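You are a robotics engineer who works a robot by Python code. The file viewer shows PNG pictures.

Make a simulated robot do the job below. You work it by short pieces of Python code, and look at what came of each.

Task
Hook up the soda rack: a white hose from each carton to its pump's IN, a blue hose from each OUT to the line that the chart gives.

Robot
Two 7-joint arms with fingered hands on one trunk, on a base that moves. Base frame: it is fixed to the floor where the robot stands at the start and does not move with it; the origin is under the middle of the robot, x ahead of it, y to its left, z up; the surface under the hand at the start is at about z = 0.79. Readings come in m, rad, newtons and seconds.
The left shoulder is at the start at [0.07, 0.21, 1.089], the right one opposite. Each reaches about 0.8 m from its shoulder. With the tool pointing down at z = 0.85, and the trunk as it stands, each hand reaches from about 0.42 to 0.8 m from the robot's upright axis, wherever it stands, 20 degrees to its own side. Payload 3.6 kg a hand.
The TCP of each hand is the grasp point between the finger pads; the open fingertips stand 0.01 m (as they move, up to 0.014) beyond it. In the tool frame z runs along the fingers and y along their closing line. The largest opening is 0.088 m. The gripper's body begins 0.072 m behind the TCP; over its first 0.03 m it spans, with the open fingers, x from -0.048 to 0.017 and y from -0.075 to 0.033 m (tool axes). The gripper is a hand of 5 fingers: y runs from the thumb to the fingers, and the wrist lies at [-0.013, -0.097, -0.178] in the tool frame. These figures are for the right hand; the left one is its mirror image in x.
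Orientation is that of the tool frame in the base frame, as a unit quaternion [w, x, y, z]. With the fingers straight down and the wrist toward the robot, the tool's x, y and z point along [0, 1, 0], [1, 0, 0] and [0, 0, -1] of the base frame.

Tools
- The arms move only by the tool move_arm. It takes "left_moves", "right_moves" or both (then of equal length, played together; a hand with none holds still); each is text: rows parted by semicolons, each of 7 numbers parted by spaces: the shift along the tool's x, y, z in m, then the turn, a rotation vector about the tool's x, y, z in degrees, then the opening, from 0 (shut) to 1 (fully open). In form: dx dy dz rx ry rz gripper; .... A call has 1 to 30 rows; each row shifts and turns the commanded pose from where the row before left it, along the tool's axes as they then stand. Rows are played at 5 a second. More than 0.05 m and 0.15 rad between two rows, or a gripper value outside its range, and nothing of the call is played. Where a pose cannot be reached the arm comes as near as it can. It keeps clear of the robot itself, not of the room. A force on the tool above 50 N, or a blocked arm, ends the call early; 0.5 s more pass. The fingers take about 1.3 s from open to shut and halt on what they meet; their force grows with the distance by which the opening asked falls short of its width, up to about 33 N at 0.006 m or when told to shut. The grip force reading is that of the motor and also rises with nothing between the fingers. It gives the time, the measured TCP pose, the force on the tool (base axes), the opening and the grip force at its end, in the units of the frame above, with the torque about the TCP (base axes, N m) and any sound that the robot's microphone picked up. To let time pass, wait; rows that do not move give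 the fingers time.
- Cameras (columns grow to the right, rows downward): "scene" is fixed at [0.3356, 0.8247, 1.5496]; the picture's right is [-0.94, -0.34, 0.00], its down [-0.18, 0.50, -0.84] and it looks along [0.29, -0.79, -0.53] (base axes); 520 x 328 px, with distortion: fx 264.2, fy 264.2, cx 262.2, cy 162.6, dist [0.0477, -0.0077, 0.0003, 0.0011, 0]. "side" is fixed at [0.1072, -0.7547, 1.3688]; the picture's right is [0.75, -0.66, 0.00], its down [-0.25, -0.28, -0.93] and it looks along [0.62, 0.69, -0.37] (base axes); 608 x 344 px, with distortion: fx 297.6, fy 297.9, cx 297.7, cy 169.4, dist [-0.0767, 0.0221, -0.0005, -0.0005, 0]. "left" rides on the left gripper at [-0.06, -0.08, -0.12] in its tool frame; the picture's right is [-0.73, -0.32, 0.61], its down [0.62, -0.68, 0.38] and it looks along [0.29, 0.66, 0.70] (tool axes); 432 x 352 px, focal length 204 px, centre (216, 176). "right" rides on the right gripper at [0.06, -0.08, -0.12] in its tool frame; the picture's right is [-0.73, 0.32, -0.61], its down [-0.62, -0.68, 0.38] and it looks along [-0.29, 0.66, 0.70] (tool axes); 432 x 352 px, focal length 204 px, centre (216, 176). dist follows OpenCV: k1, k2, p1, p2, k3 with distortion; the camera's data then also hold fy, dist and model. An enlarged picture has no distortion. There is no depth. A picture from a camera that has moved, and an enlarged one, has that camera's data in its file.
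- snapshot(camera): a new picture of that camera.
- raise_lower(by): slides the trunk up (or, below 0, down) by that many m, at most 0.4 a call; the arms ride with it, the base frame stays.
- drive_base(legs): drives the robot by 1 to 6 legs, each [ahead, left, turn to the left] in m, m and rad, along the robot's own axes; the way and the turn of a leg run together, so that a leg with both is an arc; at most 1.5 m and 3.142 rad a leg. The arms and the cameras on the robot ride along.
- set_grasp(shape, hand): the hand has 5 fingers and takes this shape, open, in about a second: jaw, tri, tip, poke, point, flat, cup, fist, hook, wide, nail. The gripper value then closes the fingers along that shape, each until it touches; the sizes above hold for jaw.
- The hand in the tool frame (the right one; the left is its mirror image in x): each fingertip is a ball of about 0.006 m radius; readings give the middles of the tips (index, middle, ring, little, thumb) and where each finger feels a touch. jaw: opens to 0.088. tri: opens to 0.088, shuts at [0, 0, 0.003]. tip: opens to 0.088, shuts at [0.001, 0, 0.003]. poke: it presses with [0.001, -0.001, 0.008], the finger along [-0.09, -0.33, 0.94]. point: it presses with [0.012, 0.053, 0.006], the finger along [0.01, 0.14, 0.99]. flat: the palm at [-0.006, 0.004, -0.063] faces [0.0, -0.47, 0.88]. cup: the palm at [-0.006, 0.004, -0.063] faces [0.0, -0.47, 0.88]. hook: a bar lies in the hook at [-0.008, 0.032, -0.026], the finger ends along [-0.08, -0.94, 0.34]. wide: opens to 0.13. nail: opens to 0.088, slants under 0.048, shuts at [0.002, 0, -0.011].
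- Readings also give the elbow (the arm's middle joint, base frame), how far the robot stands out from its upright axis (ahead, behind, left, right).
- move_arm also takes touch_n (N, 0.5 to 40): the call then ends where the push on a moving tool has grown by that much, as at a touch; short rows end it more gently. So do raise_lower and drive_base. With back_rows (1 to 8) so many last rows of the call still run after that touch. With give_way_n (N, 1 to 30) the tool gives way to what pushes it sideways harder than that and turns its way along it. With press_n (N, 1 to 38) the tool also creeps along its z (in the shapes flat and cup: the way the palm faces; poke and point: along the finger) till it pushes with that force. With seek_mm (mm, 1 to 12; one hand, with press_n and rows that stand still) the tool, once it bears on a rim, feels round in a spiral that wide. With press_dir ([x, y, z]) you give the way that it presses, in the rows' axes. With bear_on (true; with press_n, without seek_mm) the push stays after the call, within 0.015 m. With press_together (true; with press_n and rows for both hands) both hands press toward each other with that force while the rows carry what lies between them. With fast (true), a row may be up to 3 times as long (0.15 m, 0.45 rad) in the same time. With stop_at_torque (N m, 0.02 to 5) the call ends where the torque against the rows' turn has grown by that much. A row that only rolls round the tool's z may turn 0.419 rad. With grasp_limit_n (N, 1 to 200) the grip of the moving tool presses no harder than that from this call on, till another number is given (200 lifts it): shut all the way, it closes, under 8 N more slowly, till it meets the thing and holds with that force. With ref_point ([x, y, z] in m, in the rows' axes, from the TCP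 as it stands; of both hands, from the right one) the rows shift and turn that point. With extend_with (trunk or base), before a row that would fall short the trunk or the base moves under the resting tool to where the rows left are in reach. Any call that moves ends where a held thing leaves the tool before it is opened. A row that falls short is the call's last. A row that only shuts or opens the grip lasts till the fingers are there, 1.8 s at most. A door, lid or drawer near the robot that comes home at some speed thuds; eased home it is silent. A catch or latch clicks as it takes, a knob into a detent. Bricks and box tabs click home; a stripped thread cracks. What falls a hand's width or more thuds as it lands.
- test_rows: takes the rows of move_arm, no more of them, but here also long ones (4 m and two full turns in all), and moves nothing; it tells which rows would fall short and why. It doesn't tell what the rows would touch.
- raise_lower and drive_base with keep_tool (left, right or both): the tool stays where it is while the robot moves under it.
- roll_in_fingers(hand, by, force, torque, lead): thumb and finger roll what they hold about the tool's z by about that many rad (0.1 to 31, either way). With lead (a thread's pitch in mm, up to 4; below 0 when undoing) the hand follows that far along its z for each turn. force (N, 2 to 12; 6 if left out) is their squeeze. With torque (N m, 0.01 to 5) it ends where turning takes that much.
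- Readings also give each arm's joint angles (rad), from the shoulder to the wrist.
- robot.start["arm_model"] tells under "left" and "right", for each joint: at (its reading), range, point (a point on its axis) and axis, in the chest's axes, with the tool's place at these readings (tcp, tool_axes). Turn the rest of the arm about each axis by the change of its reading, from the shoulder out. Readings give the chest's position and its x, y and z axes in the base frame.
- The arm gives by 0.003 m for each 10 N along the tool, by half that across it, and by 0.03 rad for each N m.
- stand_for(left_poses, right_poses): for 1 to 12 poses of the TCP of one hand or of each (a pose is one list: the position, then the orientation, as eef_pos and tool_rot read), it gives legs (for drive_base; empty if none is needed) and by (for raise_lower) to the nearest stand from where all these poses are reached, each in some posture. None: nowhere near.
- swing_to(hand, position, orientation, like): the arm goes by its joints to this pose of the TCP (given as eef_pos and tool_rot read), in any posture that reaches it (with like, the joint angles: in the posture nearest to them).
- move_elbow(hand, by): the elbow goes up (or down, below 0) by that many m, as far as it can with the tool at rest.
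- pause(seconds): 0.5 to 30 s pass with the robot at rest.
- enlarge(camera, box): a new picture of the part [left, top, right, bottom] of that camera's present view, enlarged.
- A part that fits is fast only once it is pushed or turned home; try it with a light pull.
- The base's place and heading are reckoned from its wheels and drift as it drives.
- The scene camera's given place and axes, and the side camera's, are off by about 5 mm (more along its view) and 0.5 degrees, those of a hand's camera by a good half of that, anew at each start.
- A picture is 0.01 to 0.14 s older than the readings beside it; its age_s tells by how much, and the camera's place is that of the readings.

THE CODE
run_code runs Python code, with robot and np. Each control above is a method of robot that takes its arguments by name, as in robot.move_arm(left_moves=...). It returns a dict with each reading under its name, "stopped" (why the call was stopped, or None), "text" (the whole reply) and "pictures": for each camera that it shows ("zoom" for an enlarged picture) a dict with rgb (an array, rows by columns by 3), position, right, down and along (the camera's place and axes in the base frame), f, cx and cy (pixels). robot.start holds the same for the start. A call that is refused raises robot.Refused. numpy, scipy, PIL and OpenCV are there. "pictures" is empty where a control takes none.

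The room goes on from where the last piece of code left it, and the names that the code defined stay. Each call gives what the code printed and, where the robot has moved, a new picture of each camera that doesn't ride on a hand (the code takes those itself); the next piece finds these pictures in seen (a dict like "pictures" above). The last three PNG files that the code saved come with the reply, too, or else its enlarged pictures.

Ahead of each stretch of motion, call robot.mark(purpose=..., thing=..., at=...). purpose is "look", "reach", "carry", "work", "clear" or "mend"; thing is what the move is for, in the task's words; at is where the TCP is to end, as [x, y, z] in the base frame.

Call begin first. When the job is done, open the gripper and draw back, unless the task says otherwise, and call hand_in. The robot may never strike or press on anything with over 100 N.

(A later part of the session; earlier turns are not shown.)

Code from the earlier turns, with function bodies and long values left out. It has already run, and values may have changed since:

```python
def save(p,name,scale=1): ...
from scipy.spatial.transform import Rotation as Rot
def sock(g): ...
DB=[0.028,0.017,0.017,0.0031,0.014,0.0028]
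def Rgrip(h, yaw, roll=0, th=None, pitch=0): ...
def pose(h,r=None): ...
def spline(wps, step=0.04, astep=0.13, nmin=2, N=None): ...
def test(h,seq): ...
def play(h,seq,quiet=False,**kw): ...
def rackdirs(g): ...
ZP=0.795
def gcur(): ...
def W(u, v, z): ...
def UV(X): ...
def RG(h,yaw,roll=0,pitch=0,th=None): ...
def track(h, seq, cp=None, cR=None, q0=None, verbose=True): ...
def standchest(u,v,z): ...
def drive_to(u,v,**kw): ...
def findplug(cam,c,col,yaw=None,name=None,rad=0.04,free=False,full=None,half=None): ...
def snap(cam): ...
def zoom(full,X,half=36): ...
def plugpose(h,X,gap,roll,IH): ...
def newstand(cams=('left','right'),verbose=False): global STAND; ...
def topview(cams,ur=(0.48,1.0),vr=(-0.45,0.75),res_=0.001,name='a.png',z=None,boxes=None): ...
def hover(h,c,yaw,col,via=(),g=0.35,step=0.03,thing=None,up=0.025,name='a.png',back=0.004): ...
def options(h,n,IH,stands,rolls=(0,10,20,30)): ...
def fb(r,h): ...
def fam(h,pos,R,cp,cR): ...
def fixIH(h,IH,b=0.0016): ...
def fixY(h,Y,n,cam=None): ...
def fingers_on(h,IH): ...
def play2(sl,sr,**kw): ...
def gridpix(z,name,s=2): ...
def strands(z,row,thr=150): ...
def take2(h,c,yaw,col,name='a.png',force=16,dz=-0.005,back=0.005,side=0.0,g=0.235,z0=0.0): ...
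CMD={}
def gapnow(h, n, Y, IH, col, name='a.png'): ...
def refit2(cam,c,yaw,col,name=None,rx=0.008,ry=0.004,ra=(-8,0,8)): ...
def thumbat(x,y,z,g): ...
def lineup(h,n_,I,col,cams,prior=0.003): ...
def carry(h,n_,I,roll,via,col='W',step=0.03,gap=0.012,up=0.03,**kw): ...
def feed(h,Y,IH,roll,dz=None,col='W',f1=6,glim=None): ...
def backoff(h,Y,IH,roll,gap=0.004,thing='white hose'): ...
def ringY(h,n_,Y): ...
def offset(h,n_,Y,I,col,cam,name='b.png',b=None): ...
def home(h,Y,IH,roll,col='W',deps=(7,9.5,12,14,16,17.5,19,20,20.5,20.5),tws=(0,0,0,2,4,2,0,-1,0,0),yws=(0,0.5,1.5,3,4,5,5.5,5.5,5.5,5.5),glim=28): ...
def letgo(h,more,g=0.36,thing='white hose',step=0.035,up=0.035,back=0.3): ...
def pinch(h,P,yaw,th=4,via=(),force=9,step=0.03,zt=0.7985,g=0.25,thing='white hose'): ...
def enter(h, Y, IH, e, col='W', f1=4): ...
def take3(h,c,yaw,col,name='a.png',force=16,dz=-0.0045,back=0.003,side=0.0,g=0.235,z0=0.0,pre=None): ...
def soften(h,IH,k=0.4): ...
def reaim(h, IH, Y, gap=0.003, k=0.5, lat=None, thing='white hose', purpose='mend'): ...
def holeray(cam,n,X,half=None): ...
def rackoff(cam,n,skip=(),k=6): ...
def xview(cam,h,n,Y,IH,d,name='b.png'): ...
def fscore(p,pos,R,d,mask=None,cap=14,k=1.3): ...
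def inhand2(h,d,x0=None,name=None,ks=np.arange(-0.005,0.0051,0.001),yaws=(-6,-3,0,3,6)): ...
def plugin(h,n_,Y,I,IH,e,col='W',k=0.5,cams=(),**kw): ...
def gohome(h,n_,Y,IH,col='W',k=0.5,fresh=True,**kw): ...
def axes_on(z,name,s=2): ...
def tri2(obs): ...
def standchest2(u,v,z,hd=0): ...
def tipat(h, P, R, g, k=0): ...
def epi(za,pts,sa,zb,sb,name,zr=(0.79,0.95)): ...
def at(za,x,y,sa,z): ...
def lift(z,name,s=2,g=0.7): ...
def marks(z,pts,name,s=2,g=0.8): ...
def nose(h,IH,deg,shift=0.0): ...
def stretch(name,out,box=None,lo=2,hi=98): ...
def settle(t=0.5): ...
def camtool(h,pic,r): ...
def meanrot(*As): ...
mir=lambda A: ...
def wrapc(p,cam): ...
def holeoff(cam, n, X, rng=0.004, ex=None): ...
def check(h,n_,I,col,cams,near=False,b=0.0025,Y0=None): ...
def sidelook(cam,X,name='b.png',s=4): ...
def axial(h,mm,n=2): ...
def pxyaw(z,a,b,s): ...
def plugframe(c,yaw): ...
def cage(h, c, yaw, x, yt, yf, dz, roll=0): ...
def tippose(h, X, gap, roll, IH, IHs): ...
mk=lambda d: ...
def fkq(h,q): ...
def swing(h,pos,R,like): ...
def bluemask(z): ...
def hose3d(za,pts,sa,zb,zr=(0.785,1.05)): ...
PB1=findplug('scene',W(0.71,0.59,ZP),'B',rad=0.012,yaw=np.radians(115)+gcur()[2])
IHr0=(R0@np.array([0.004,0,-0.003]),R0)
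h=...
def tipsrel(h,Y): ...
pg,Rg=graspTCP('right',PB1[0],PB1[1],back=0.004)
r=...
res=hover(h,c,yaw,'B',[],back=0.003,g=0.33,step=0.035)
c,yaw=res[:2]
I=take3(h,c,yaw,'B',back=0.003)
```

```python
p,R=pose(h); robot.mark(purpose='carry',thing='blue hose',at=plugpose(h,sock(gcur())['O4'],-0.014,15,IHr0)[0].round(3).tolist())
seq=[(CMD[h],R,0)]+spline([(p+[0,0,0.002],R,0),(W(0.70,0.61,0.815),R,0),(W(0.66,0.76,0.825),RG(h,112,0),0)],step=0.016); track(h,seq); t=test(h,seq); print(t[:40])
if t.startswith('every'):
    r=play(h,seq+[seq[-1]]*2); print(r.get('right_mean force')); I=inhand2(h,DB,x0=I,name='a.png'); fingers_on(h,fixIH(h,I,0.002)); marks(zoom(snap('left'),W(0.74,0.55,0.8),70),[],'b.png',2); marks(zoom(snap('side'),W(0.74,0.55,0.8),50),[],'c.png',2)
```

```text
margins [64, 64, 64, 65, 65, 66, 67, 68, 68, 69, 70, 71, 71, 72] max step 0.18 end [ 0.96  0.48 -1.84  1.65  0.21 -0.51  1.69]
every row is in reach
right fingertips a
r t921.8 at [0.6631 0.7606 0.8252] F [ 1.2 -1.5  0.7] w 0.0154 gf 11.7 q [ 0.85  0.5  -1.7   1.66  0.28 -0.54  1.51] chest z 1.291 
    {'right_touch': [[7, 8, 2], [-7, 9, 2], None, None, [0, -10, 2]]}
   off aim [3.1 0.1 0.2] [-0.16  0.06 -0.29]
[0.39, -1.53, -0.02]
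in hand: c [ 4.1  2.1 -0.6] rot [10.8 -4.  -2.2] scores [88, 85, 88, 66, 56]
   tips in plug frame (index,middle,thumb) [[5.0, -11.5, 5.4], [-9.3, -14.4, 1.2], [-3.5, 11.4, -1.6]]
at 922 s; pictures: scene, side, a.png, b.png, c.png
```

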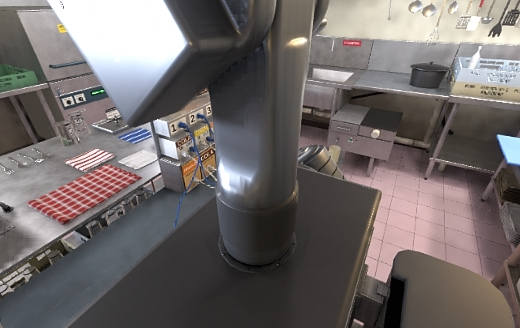

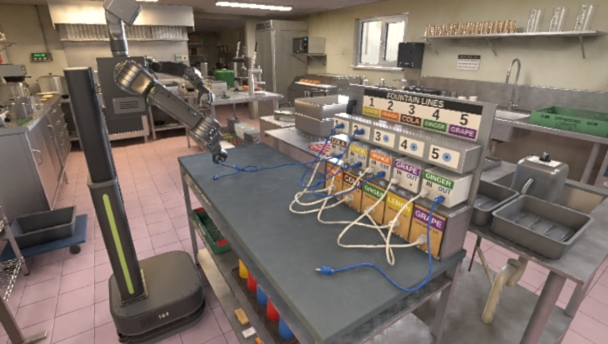

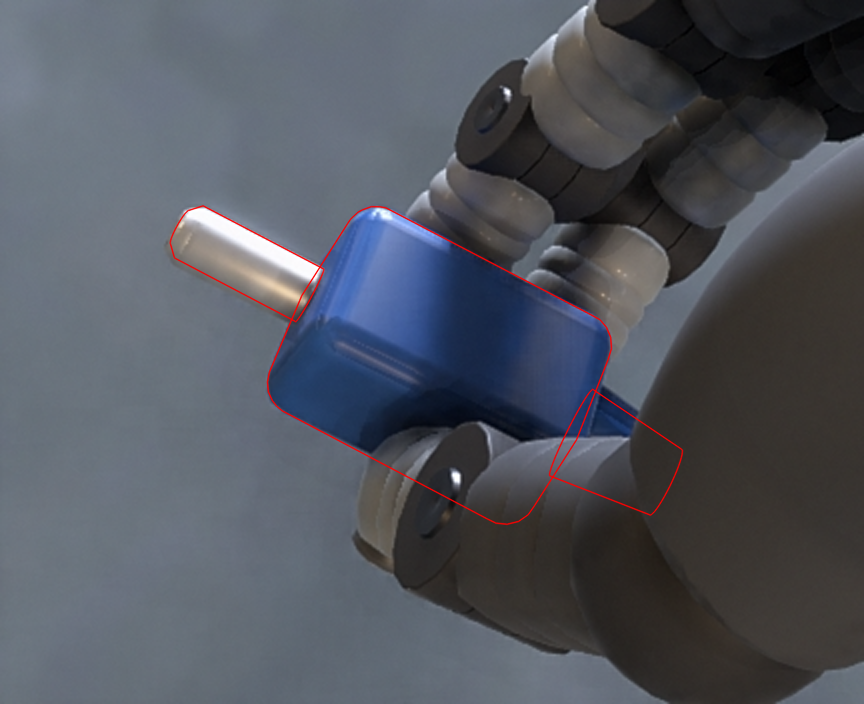

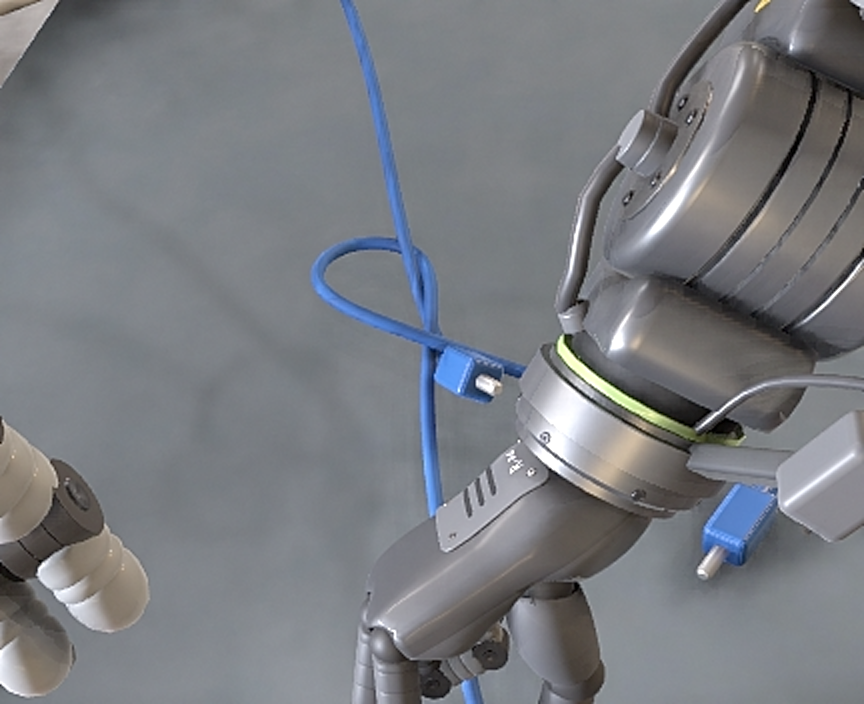

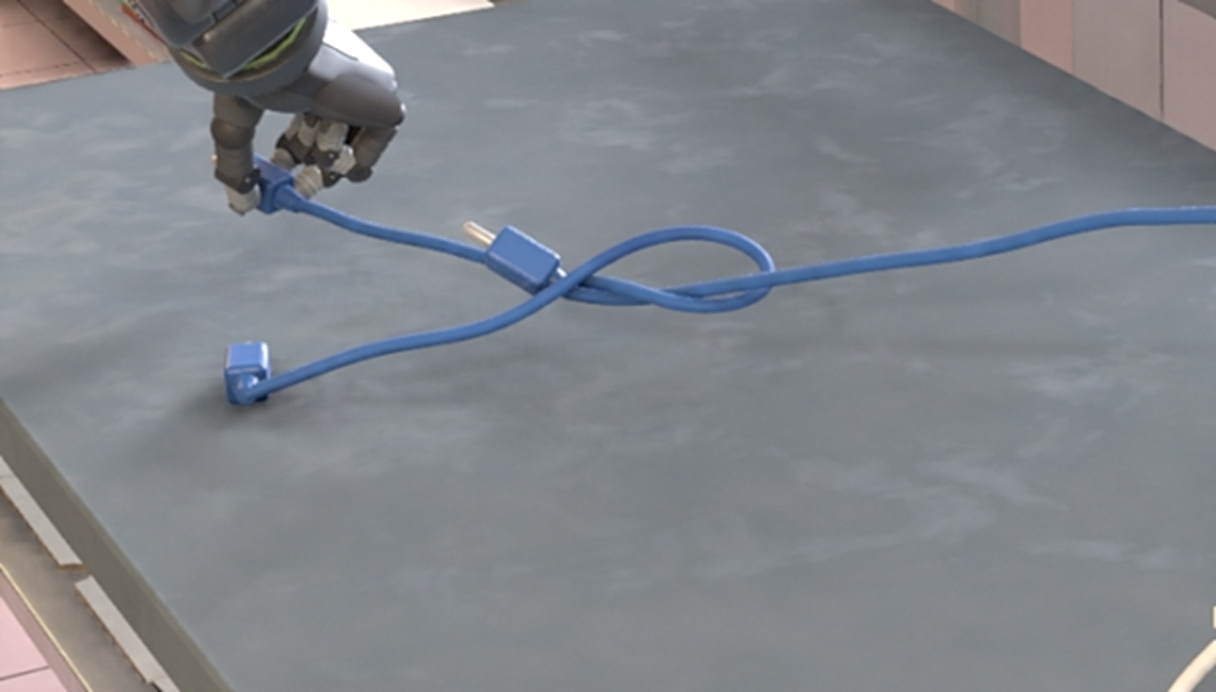

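```python
p,R=pose(h); d=W(0.648,0.825,0.832)-p
seq=[(p+d*k/8,R,0) for k in range(9)]; t=test(h,seq); print(t[:40])
r=play(h,seq,touch_n=3.0); print(fb(r,h)); I=inhand2(h,DB,x0=I,name='a.png'); fingers_on(h,fixIH(h,I,0.002)); marks(zoom(snap('left'),W(0.74,0.55,0.8),70),[],'b.png',2); marks(zoom(snap('side'),W(0.72,0.6,0.8),50),[],'c.png',2)
```

```text
every row is in reach
right fingertips a
r t924.9 at [0.6493 0.8239 0.8325] F [0.4 0.5 0.6] w 0.0136 gf 11.6 q [ 0.81  0.34 -1.66  1.62  0.25 -0.67  1.52] chest z 1.291 
    {'right_touch': [[7, 8, 3], [-6, 8, 2], None, None, [0, -9, 1]]}
   off aim [ 1.1 -1.3  0.5] [0. 0. 0.]
F [0.4 0.5 0.6] T [-0.02  0.01 -0.02] gf 11.6 heard None 
in hand: c [ 4.6  2.2 -0.4] rot [15.9 -6.4 -3.9] scores [87, 88, 87, 87, 86]
   tips in plug frame (index,middle,thumb) [[3.9, -12.7, 6.4], [-9.5, -14.2, 1.5], [-4.5, 11.0, -2.6]]
at 925 s; pictures: scene, side, a.png, b.png, c.png
```

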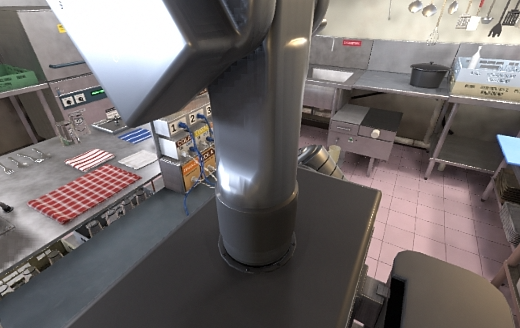

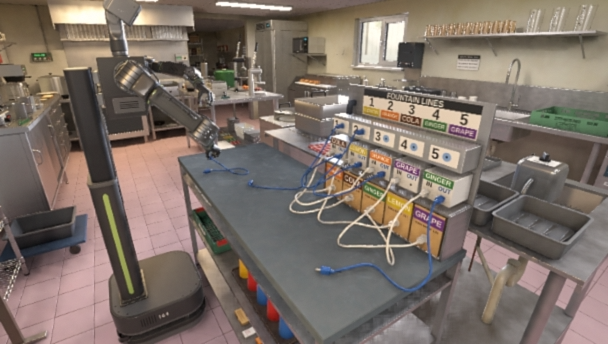

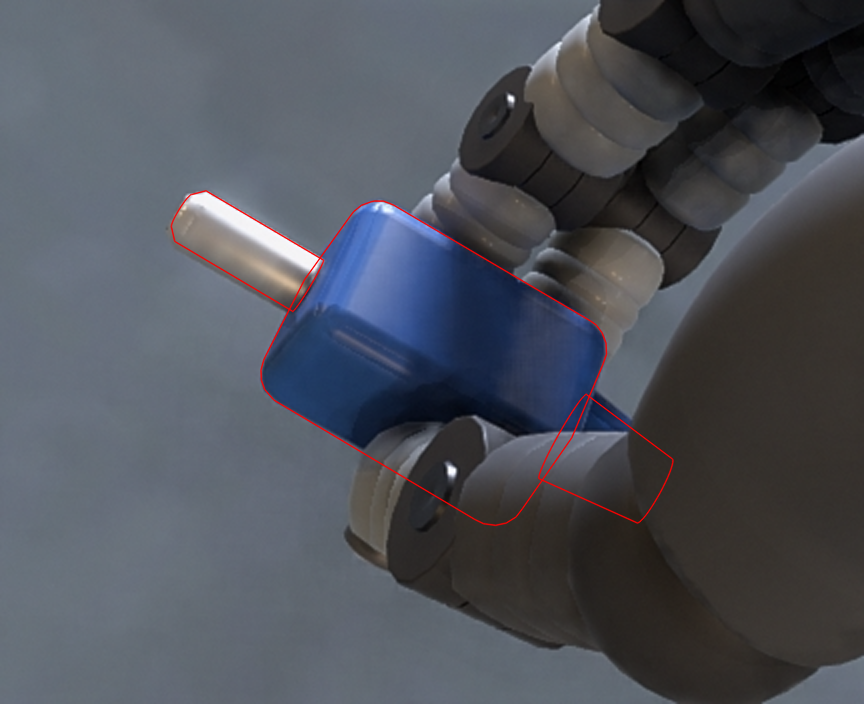

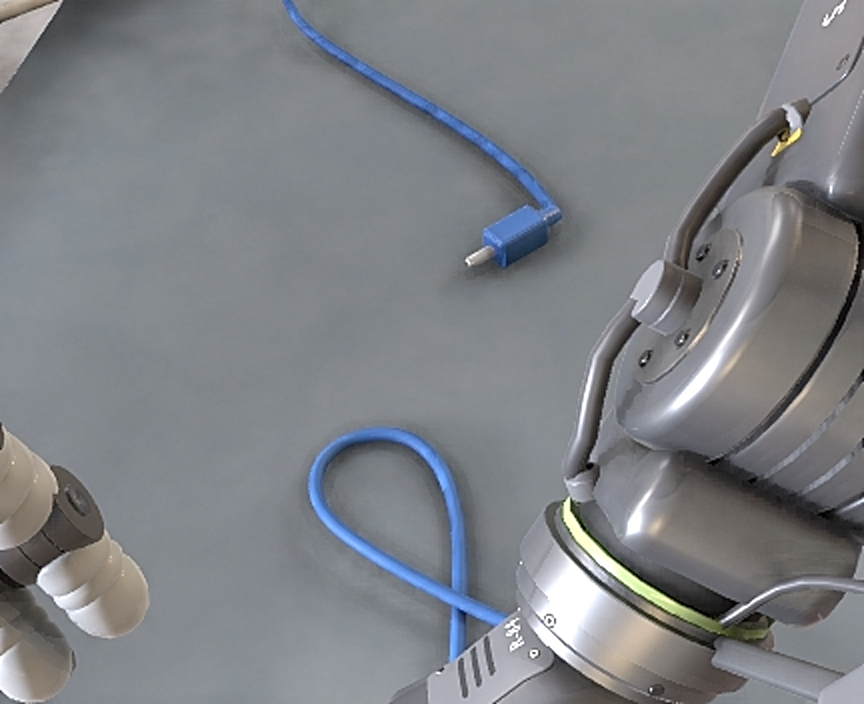

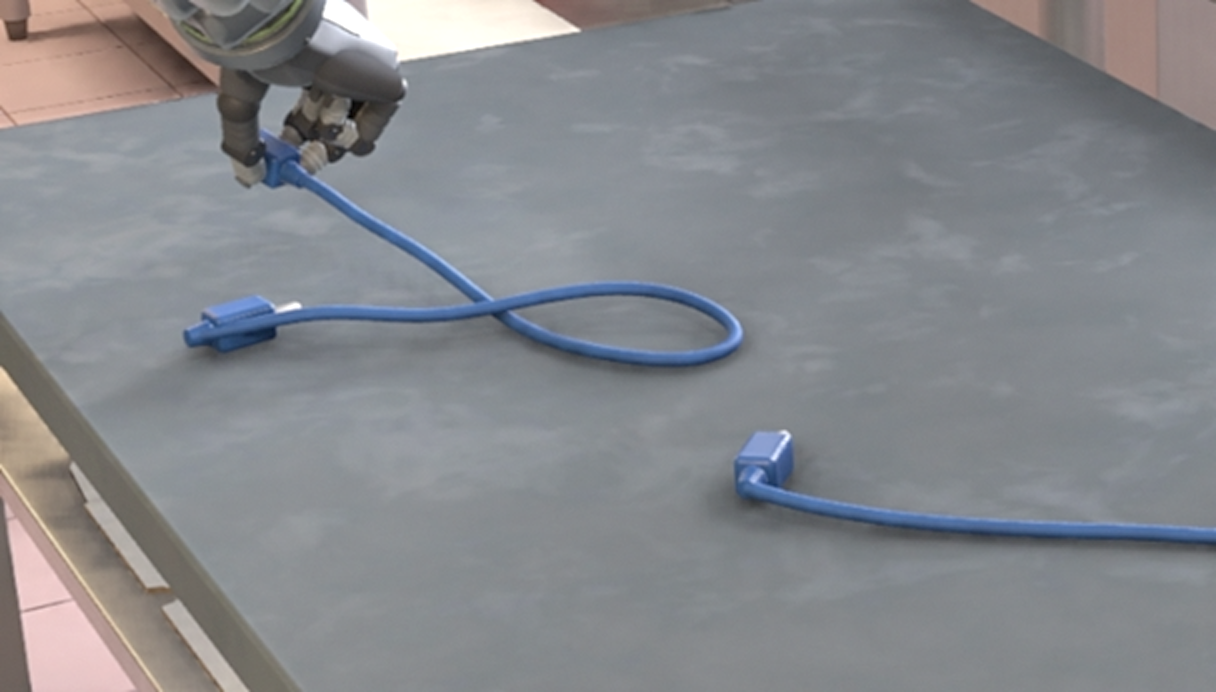

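```python
p,R=pose(h)
seq=spline([(p,R,0),(W(0.685,0.815,0.90),RG(h,115,0),0),(W(0.705,0.76,1.01),RG(h,120,0),0)],step=0.02); track(h,seq); t=test(h,seq); print(t[:140])
if t.startswith('every'):
    r=play(h,seq); I=inhand2(h,DB,x0=I,name='a.png'); fingers_on(h,fixIH(h,I,0.002)); save(snap('right'),'b.png',2); marks(zoom(snap('side'),W(0.70,0.65,0.88),70),[],'c.png',2)
```

```text
margins [74, 74, 75, 75, 74, 73, 72, 71, 68, 65, 62, 61] max step 0.08 end [ 1.28  0.6  -1.63  1.89  0.99 -0.69  1.1 ]
every row is in reach
right fingertips at the last pose, as now bent (base frame): [[0.813, 0.655, 1.01], [0.818, 0.643, 1.005], [0.817, 0.6
r t927.8 at [0.7031 0.7589 1.0102] F [ 0.6 -0.1 -0.7] w 0.013 gf 10.8 q [ 1.36  0.6  -1.74  1.91  0.96 -0.63  1.19] chest z 1.294 
    {'right_touch': [[7, 7, 3], [-7, 8, 3], None, None, [0, -8, 3]]}
   off aim [-2.  -0.8  0.2] [-0.01  0.24 -0.17]
in hand: c [ 4.2  2.3 -0.6] rot [22.4 -9.1 -5.4] scores [83, 92, 65, 82, 87]
   tips in plug frame (index,middle,thumb) [[5.2, -9.6, 6.5], [-7.5, -14.8, 2.7], [-4.2, 10.7, -4.3]]
at 928 s; pictures: scene, side, a.png, b.png, c.png
```

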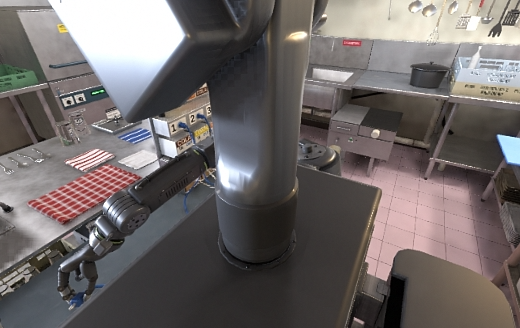

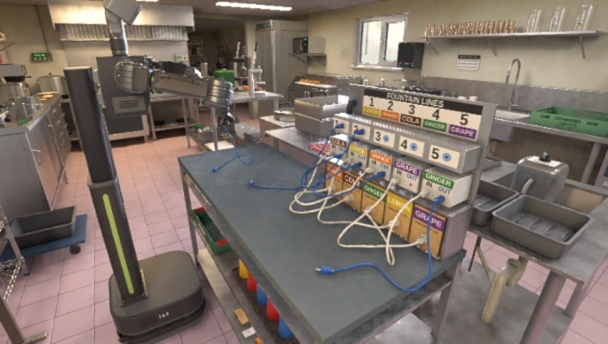

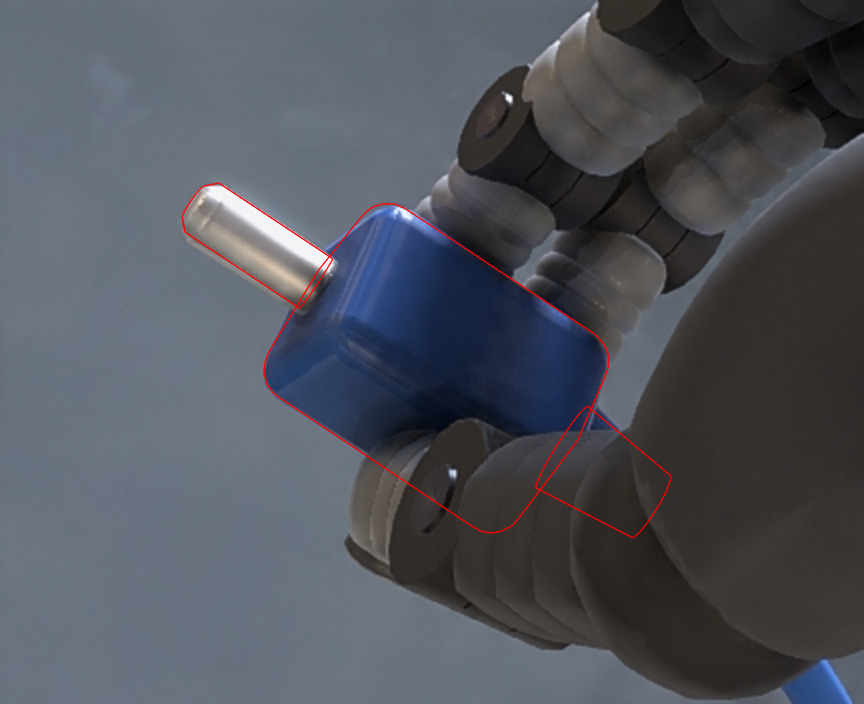

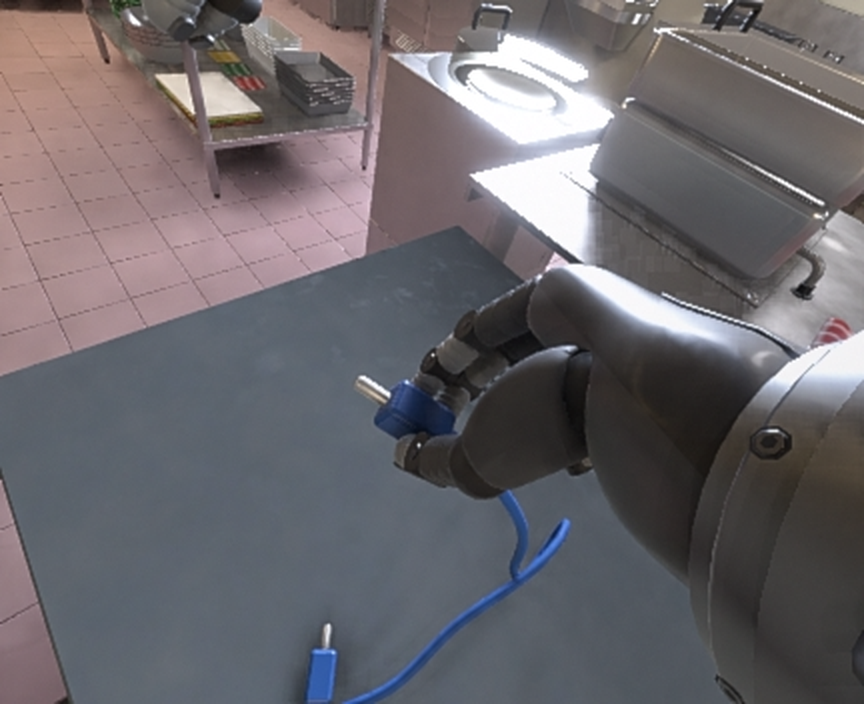

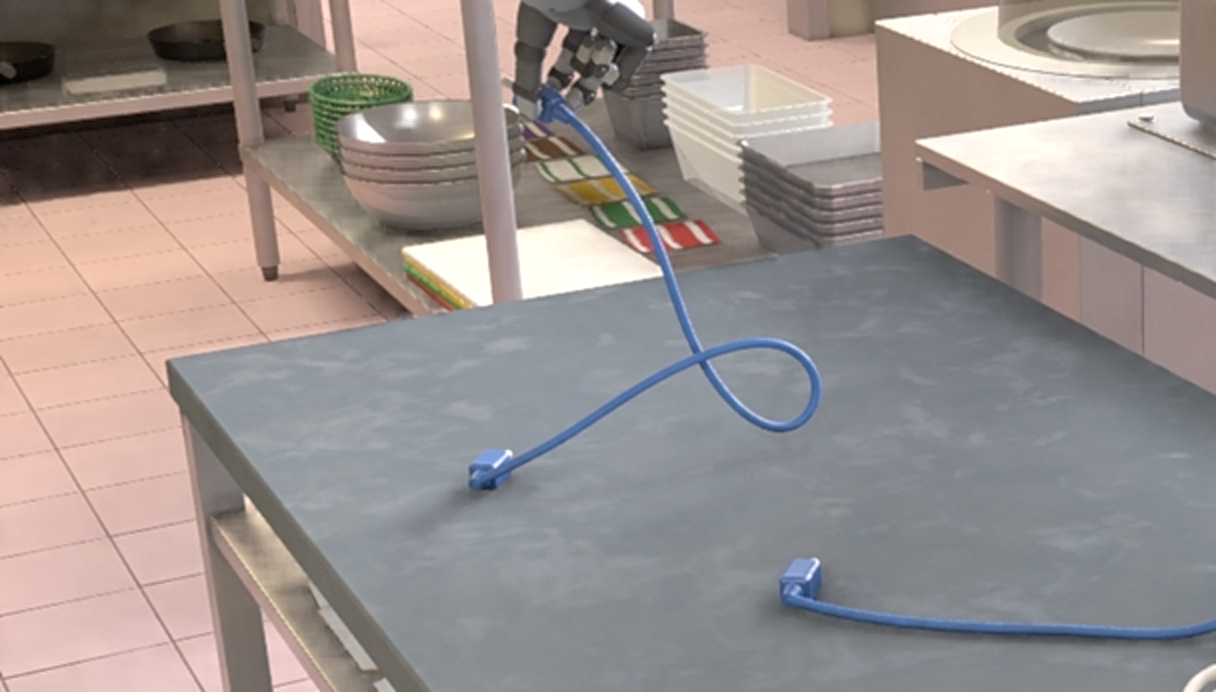

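```python
R0=Rgrip(h,0).T; I=inhand2(h,DB,x0=(I[0],R0@Rot.from_rotvec(np.radians([-3,-9,-2])).as_matrix()),name='a.png'); fingers_on(h,fixIH(h,I,0.002))
p,R=pose(h); IHs=soften(h,fixIH(h,I,0.002),0.5); n_='O4'
options(h,n_,IHs,[(0.246,v,1.29) for v in(0.0,0.05,0.1)],rolls=(5,10,15,20))
for (u,v,z,y) in [(0.60,0.42,1.03,100),(0.62,0.42,1.05,90),(0.58,0.36,1.03,100)]:
    seq=spline([(p,R,0),(W(0.64,0.62,1.02),RG(h,115,0),0),(W(u,v,z),RG(h,y,0),0)],step=0.03); print((u,v,z,y)); P=track(h,seq)
topview(['left'],ur=(0.5,1.0),vr=(0.15,0.85),res_=0.001,name='b.png')
```

```text
in hand: c [ 4.2  1.7 -1.6] rot [  1.5 -21.1   1.8] scores [81, 60, 85, 93, 62]
   tips in plug frame (index,middle,thumb) [[4.3, -11.3, 2.8], [-9.7, -12.9, 0.5], [-2.0, 12.7, 1.2]]
(0.246, 0.0, 1.29) {5: [0.17, -9], 10: [0.21, -9], 15: [0.25, -9], 20: [0.29, -9]}
(0.246, 0.05, 1.29) {5: [0.19, -9], 10: [0.23, -9], 15: [0.28, -9], 20: [0.33, -9]}
(0.246, 0.1, 1.29) {5: [0.23, -9], 10: [0.27, -9], 15: [0.3, -9], 20: [0.33, -9]}
(0.6, 0.42, 1.03, 100)
margins [57, 49, 41, 34, 29, 24, 21, 19, 17, 17, 19, 21, 24, 25] max step 0.18 end [ 1.74  1.82 -2.13  2.25  1.6  -0.55  0.25]
(0.62, 0.42, 1.05, 90)
margins [57, 50, 41, 34, 28, 24, 21, 19, 17, 16, 16, 17, 19, 20] max step 0.15 end [ 0.44  1.84 -0.95  2.31  1.26 -0.27  0.89]
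(0.58, 0.36, 1.03, 100)
margins [57, 49, 41, 34, 28, 24, 20, 18, 17, 18, 19, 22, 25, 30, 34, 35] max step 0.23 end [-0.79  0.94  0.75  2.13  1.63 -1.06 -0.03]
at 928 s; pictures: a.png, b.png
```

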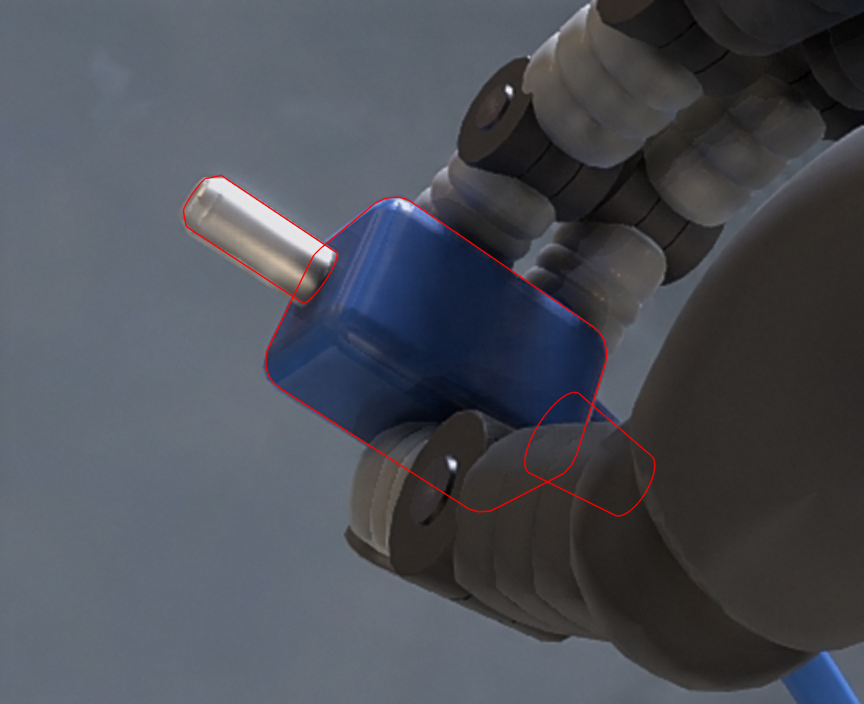

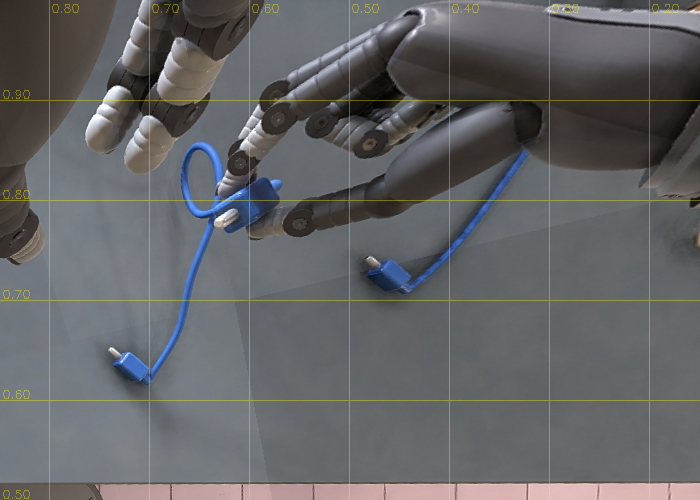

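```python
Rk=lambda k:(fixIH(h,I,0.002)[0],soften(h,I,k)[1])
for z_ in (1.2,1.25,1.29):
  for vb in (0.02,0.08):
    cp_,cR_=standchest(0.246,vb,z_); X=sock(gcur())[n_]; print(z_,vb,[round(fam(h,*plugpose(h,X,g_,12,Rk(k)),cp_,cR_),2) for g_,k in((0.008,0.5),(-0.005,0.5),(-0.005,0.3),(-0.022,0.1))])
p,R=pose(h); seq=spline([(p,R,0),(W(0.635,0.64,1.0),RG(h,118,0),0)],step=0.026); track(h,seq); t=test(h,seq); print(t[:40])
if t.startswith('every'):
    r=play(h,seq,grasp_limit_n=22); drive_to(0.246,0.05); newstand()
    I=inhand2(h,DB,x0=I,name='b.png'); fingers_on(h,fixIH(h,I,0.002)); topview(['scene','left'],ur=(0.48,1.0),vr=(-0.4,0.7),name='a.png'); marks(zoom(snap('side'),W(0.66,0.05,0.88),70),[],'c.png',1.5)
```

```text
1.2 0.02 [0.16, 0.16, 0.21, 0.23]
1.2 0.08 [0.19, 0.2, 0.24, 0.27]
1.25 0.02 [0.22, 0.21, 0.24, 0.27]
1.25 0.08 [0.24, 0.23, 0.27, 0.28]
1.29 0.02 [0.24, 0.15, 0.25, 0.2]
1.29 0.08 [0.27, 0.16, 0.26, 0.22]
margins [57, 52, 45, 39, 33, 29, 27] max step 0.08 end [ 1.41  1.04 -1.92  2.24  0.85 -0.51  1.18]
every row is in reach
right fingertips a
r t930.3 at [0.6353 0.6398 0.998 ] F [ 0.2 -0.1 -1.1] w 0.0112 gf 15.8 q [ 1.32  1.05 -1.82  2.24  0.86 -0.55  1.13] chest z 1.293 
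    {'right_touch': [[7, 7, 4], [-7, 8, 3], None, None, [0, -9, 2]]}
   off aim [ 0.3 -0.2 -2. ] [ 0.15 -0.19  0.18]
drove [ 0.006 -0.671] 0 now [0.248 0.045 1.293] hd -0.0075 [0.2415, 0.009, -0.162] t 934.7 
left ['L3', 'O4', 'L4', 'L5']
right []
stand 13 rack moved [-0.3 -2.3  0.5] base at [0.248 0.047 1.293]
in hand: c [ 4.6  1.9 -1.5] rot [ -1.4 -20.2  -1.3] scores [91, 94, 66, 82, 91]
   tips in plug frame (index,middle,thumb) [[4.3, -11.4, 2.2], [-8.6, -11.8, 1.1], [-1.9, 11.5, 2.3]]
at 936 s; pictures: scene, side, b.png, a.png, c.png
```

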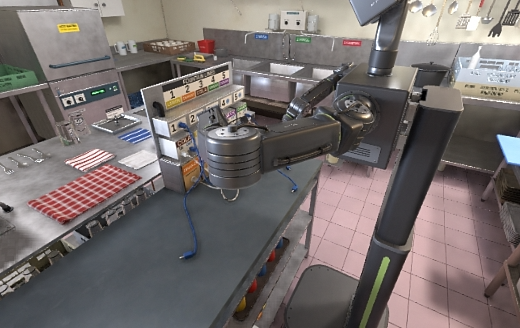

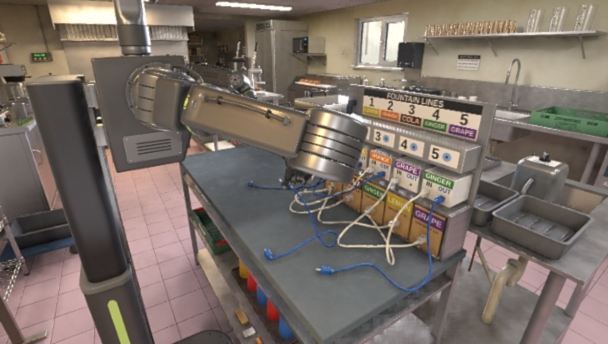

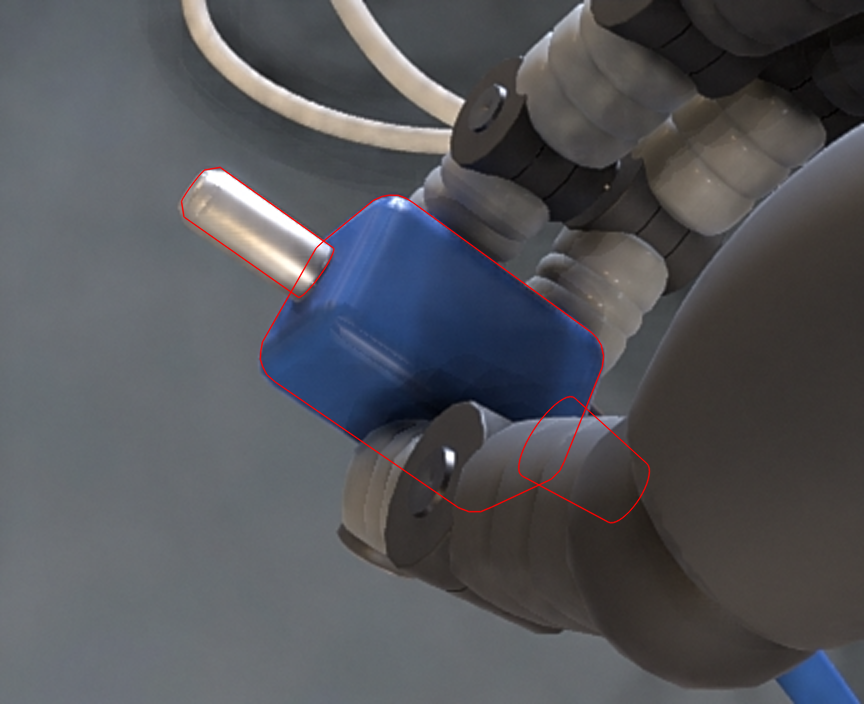

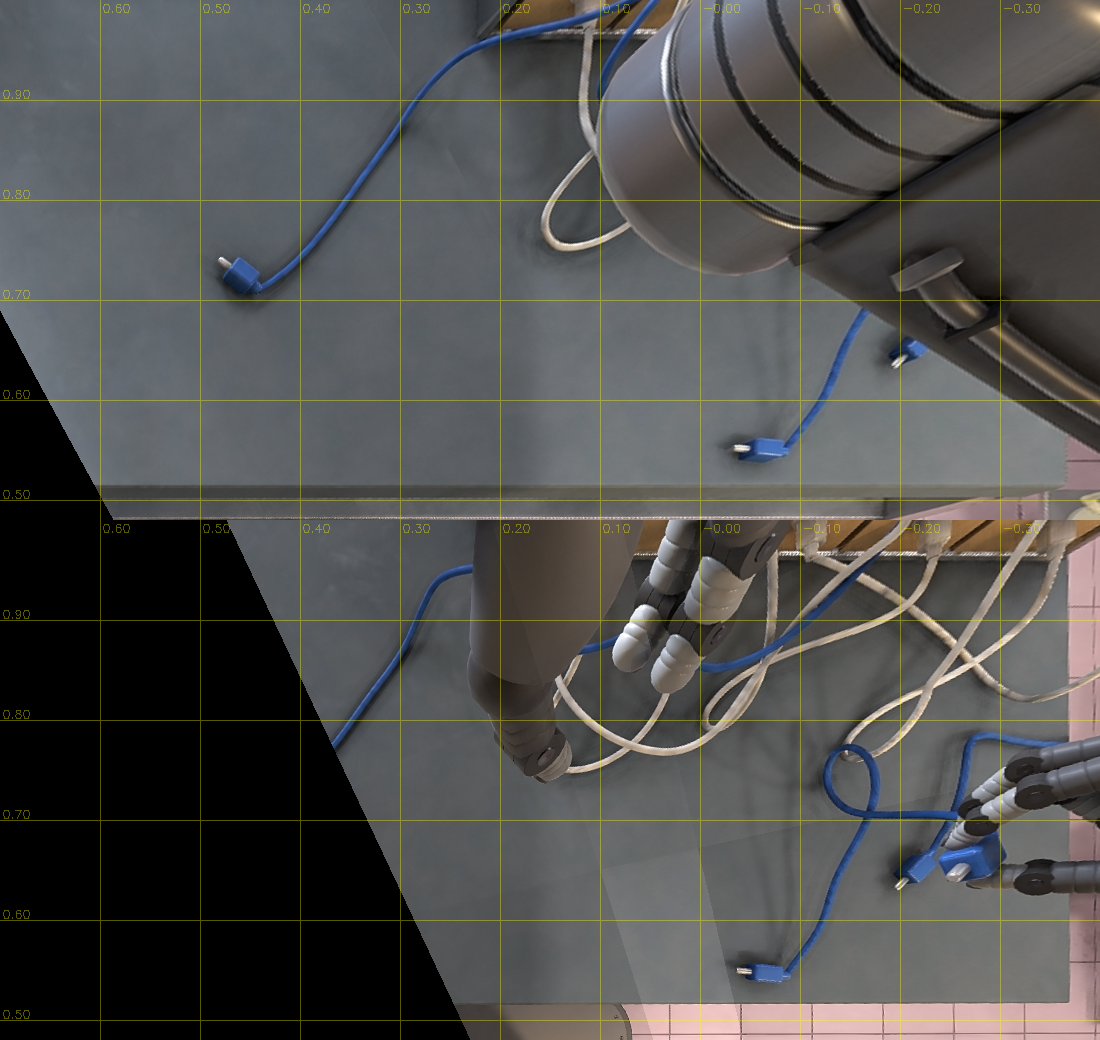

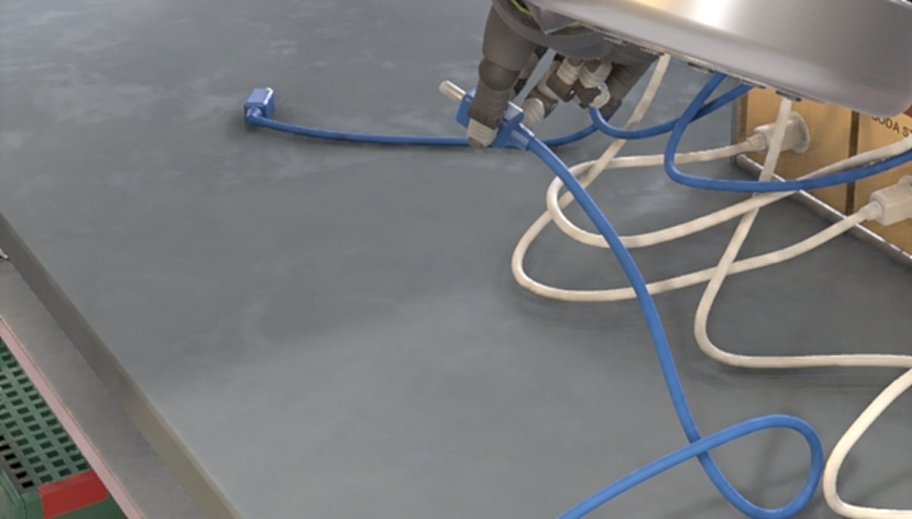

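```python
IH=fixIH(h,I,0.0015); IHs=soften(h,IH,0.5); p,R=pose(h); nn=rackdirs(gcur())[0]
tp_=lambda p1,R1:p1+R1@(IH[0]+0.028*IH[1][:,0])
X=sock(gcur())[n_]; p1,R1=plugpose(h,X,0.008,12,IHs); p1=p1+(X-nn*0.008-tp_(p1,R1))
s2=spline([(p,R,0),(W(0.70,-0.07,1.02),RG(h,100,2),0),(W(0.77,-0.15,1.035),RG(h,52,8,th=np.radians(23)),0),(W(0.87,-0.205,1.0),RG(h,8,12,th=np.radians(18)),0),(p1-nn*0.02+[0,0,0.002],R1,0),(p1,R1,0)],step=0.024,astep=0.12); track(h,s2); t=test(h,s2); print(t[:130], UV(p1+R1@np.array([0.06,-0.08,-0.12])))
if t.startswith('every'):
    robot.mark(purpose='carry',thing='blue hose',at=plugpose(h,X,-0.014,12,IHr0)[0].round(3).tolist())
    r=play(h,s2); I,IH,Y,e=check(h,n_,I,'B',('left',))
```

```text
margins [29, 31, 33, 35, 35, 36, 36, 36, 38, 36, 34, 32, 32, 31, 28, 28, 26, 28, 27, 27, 28, 28] max step 0.19 end [ 1.56  0.29 -2.18  0.77  1.5  -1.13  2.29]
every row is in reach
right fingertips at the last pose, as now bent (base frame): [[0.896, -0.365, 0.978], [0.882, -0.363, 0.975] [ 0.9632 -0.1636  1.1294]
r t940.8 at [ 0.9422 -0.2086  0.9807] F [ 0.1 -0.3 -0.1] w 0.0098 gf 15.3 q [ 1.49  0.34 -1.94  0.8   1.28 -1.23  2.29] chest z 1.291 
    {'right_touch': [[7, 9, 3], [-8, 8, 2], None, None, [-1, -9, 1]]}
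   off aim [ 1.2  2.  -1.4] [-0.1   0.11 -0.11]
in hand: c [ 3.8  2.1 -1.4] rot [ -0.1 -25.5   5.3] scores [81, 81, 54, 69, 81]
   own hole [ 1.9 -1.8  0.9] 0.151
   rack left ['L4', 'L3'] [-0.8 -3.7  0.3] res 0.7
xview left shift -1.1 nose down 2.9 tip sd 1.8 score 38 median 25
   tips in plug frame (index,middle,thumb) [[3.2, -13.4, -0.4], [-11.8, -12.8, -1.3], [-3.3, 11.0, -0.6]]
tip-socket [-9.9  6.7  2.1] axis deg [ 0.9 13.3]
at 941 s; pictures: scene, side, a.png, b.png, c.png
```

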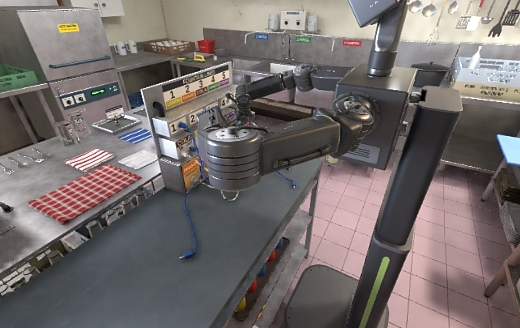

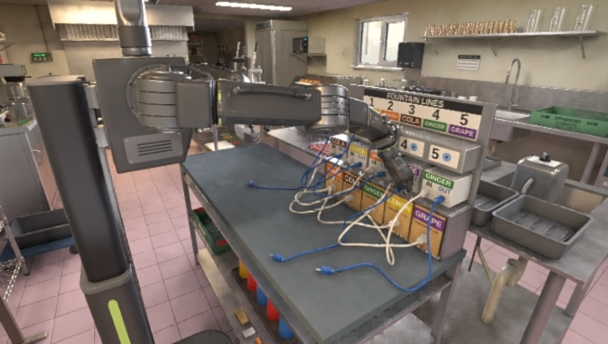

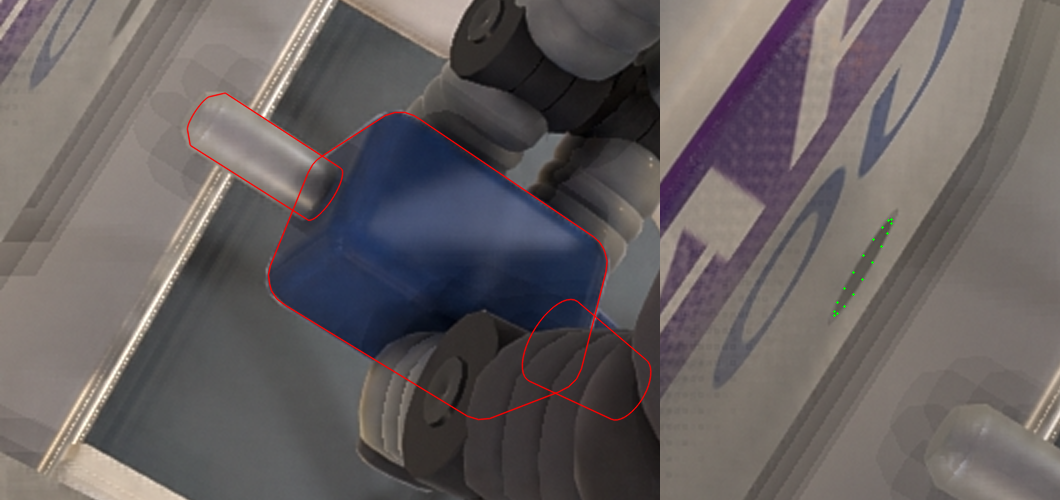

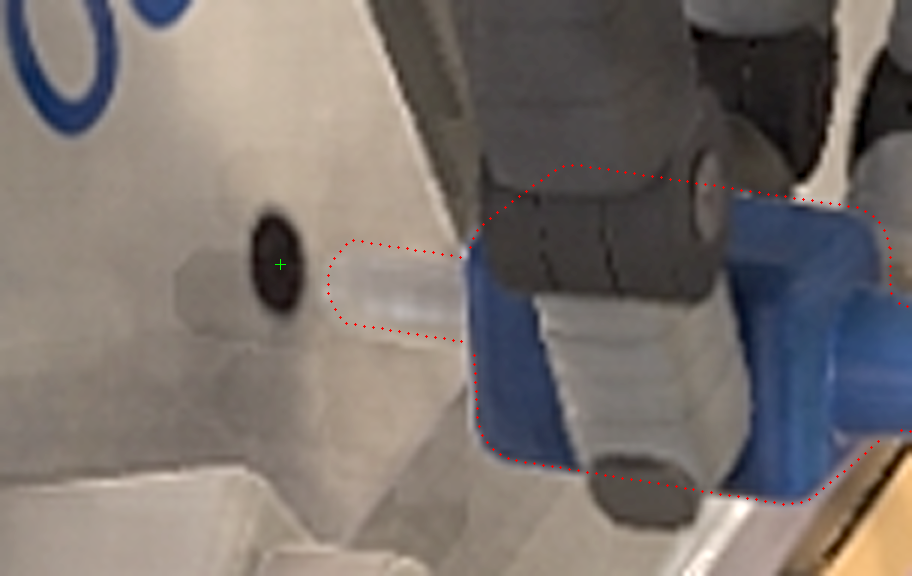

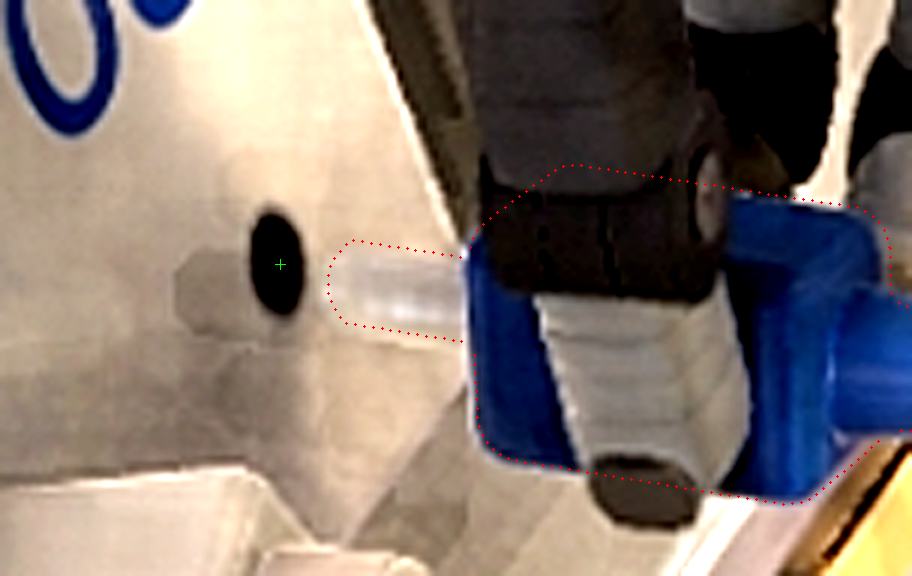

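```python
reaim(h,IH,Y,gap=0.003,k=0.15,thing='blue hose',purpose='work'); I,IH,Y,e=check(h,n_,I,'B',('left',)); print(UV(snap(h)['position']))
```

```text
r t943.2 at [ 0.9487 -0.2178  0.9812] F [ 0.3  0.1 -0.1] w 0.0111 gf 14.9 q [ 1.47  0.29 -1.92  0.65  1.32 -1.23  2.17] chest z 1.291 
    {'right_touch': [[6, 8, 3], [-6, 8, 2], None, None, [1, -9, 2]]}
   off aim [-0.6 -2.5  1.5] [ 0.32 -0.06  0.32]
in hand: c [ 4.1  2.  -1.3] rot [  1.5 -26.4   4.9] scores [83, 83, 83, 61, 61]
   own hole [-0.3 -3.1  1. ] 0.021
   rack left ['L4', 'L3'] [-0.9 -3.9  0.4] res 0.7
xview left shift 4.1 nose down 0.7 tip sd 2.1 score 35 median 27
   tips in plug frame (index,middle,thumb) [[4.8, -10.5, 3.7], [-8.7, -10.5, 2.7], [-1.1, 13.4, 3.8]]
tip-socket [-2.2 -6.1 -1. ] axis deg [ 0.7 14.1]
[ 0.9775 -0.1653  1.1331]
at 943 s; pictures: scene, side, a.png, b.png, c.png
```

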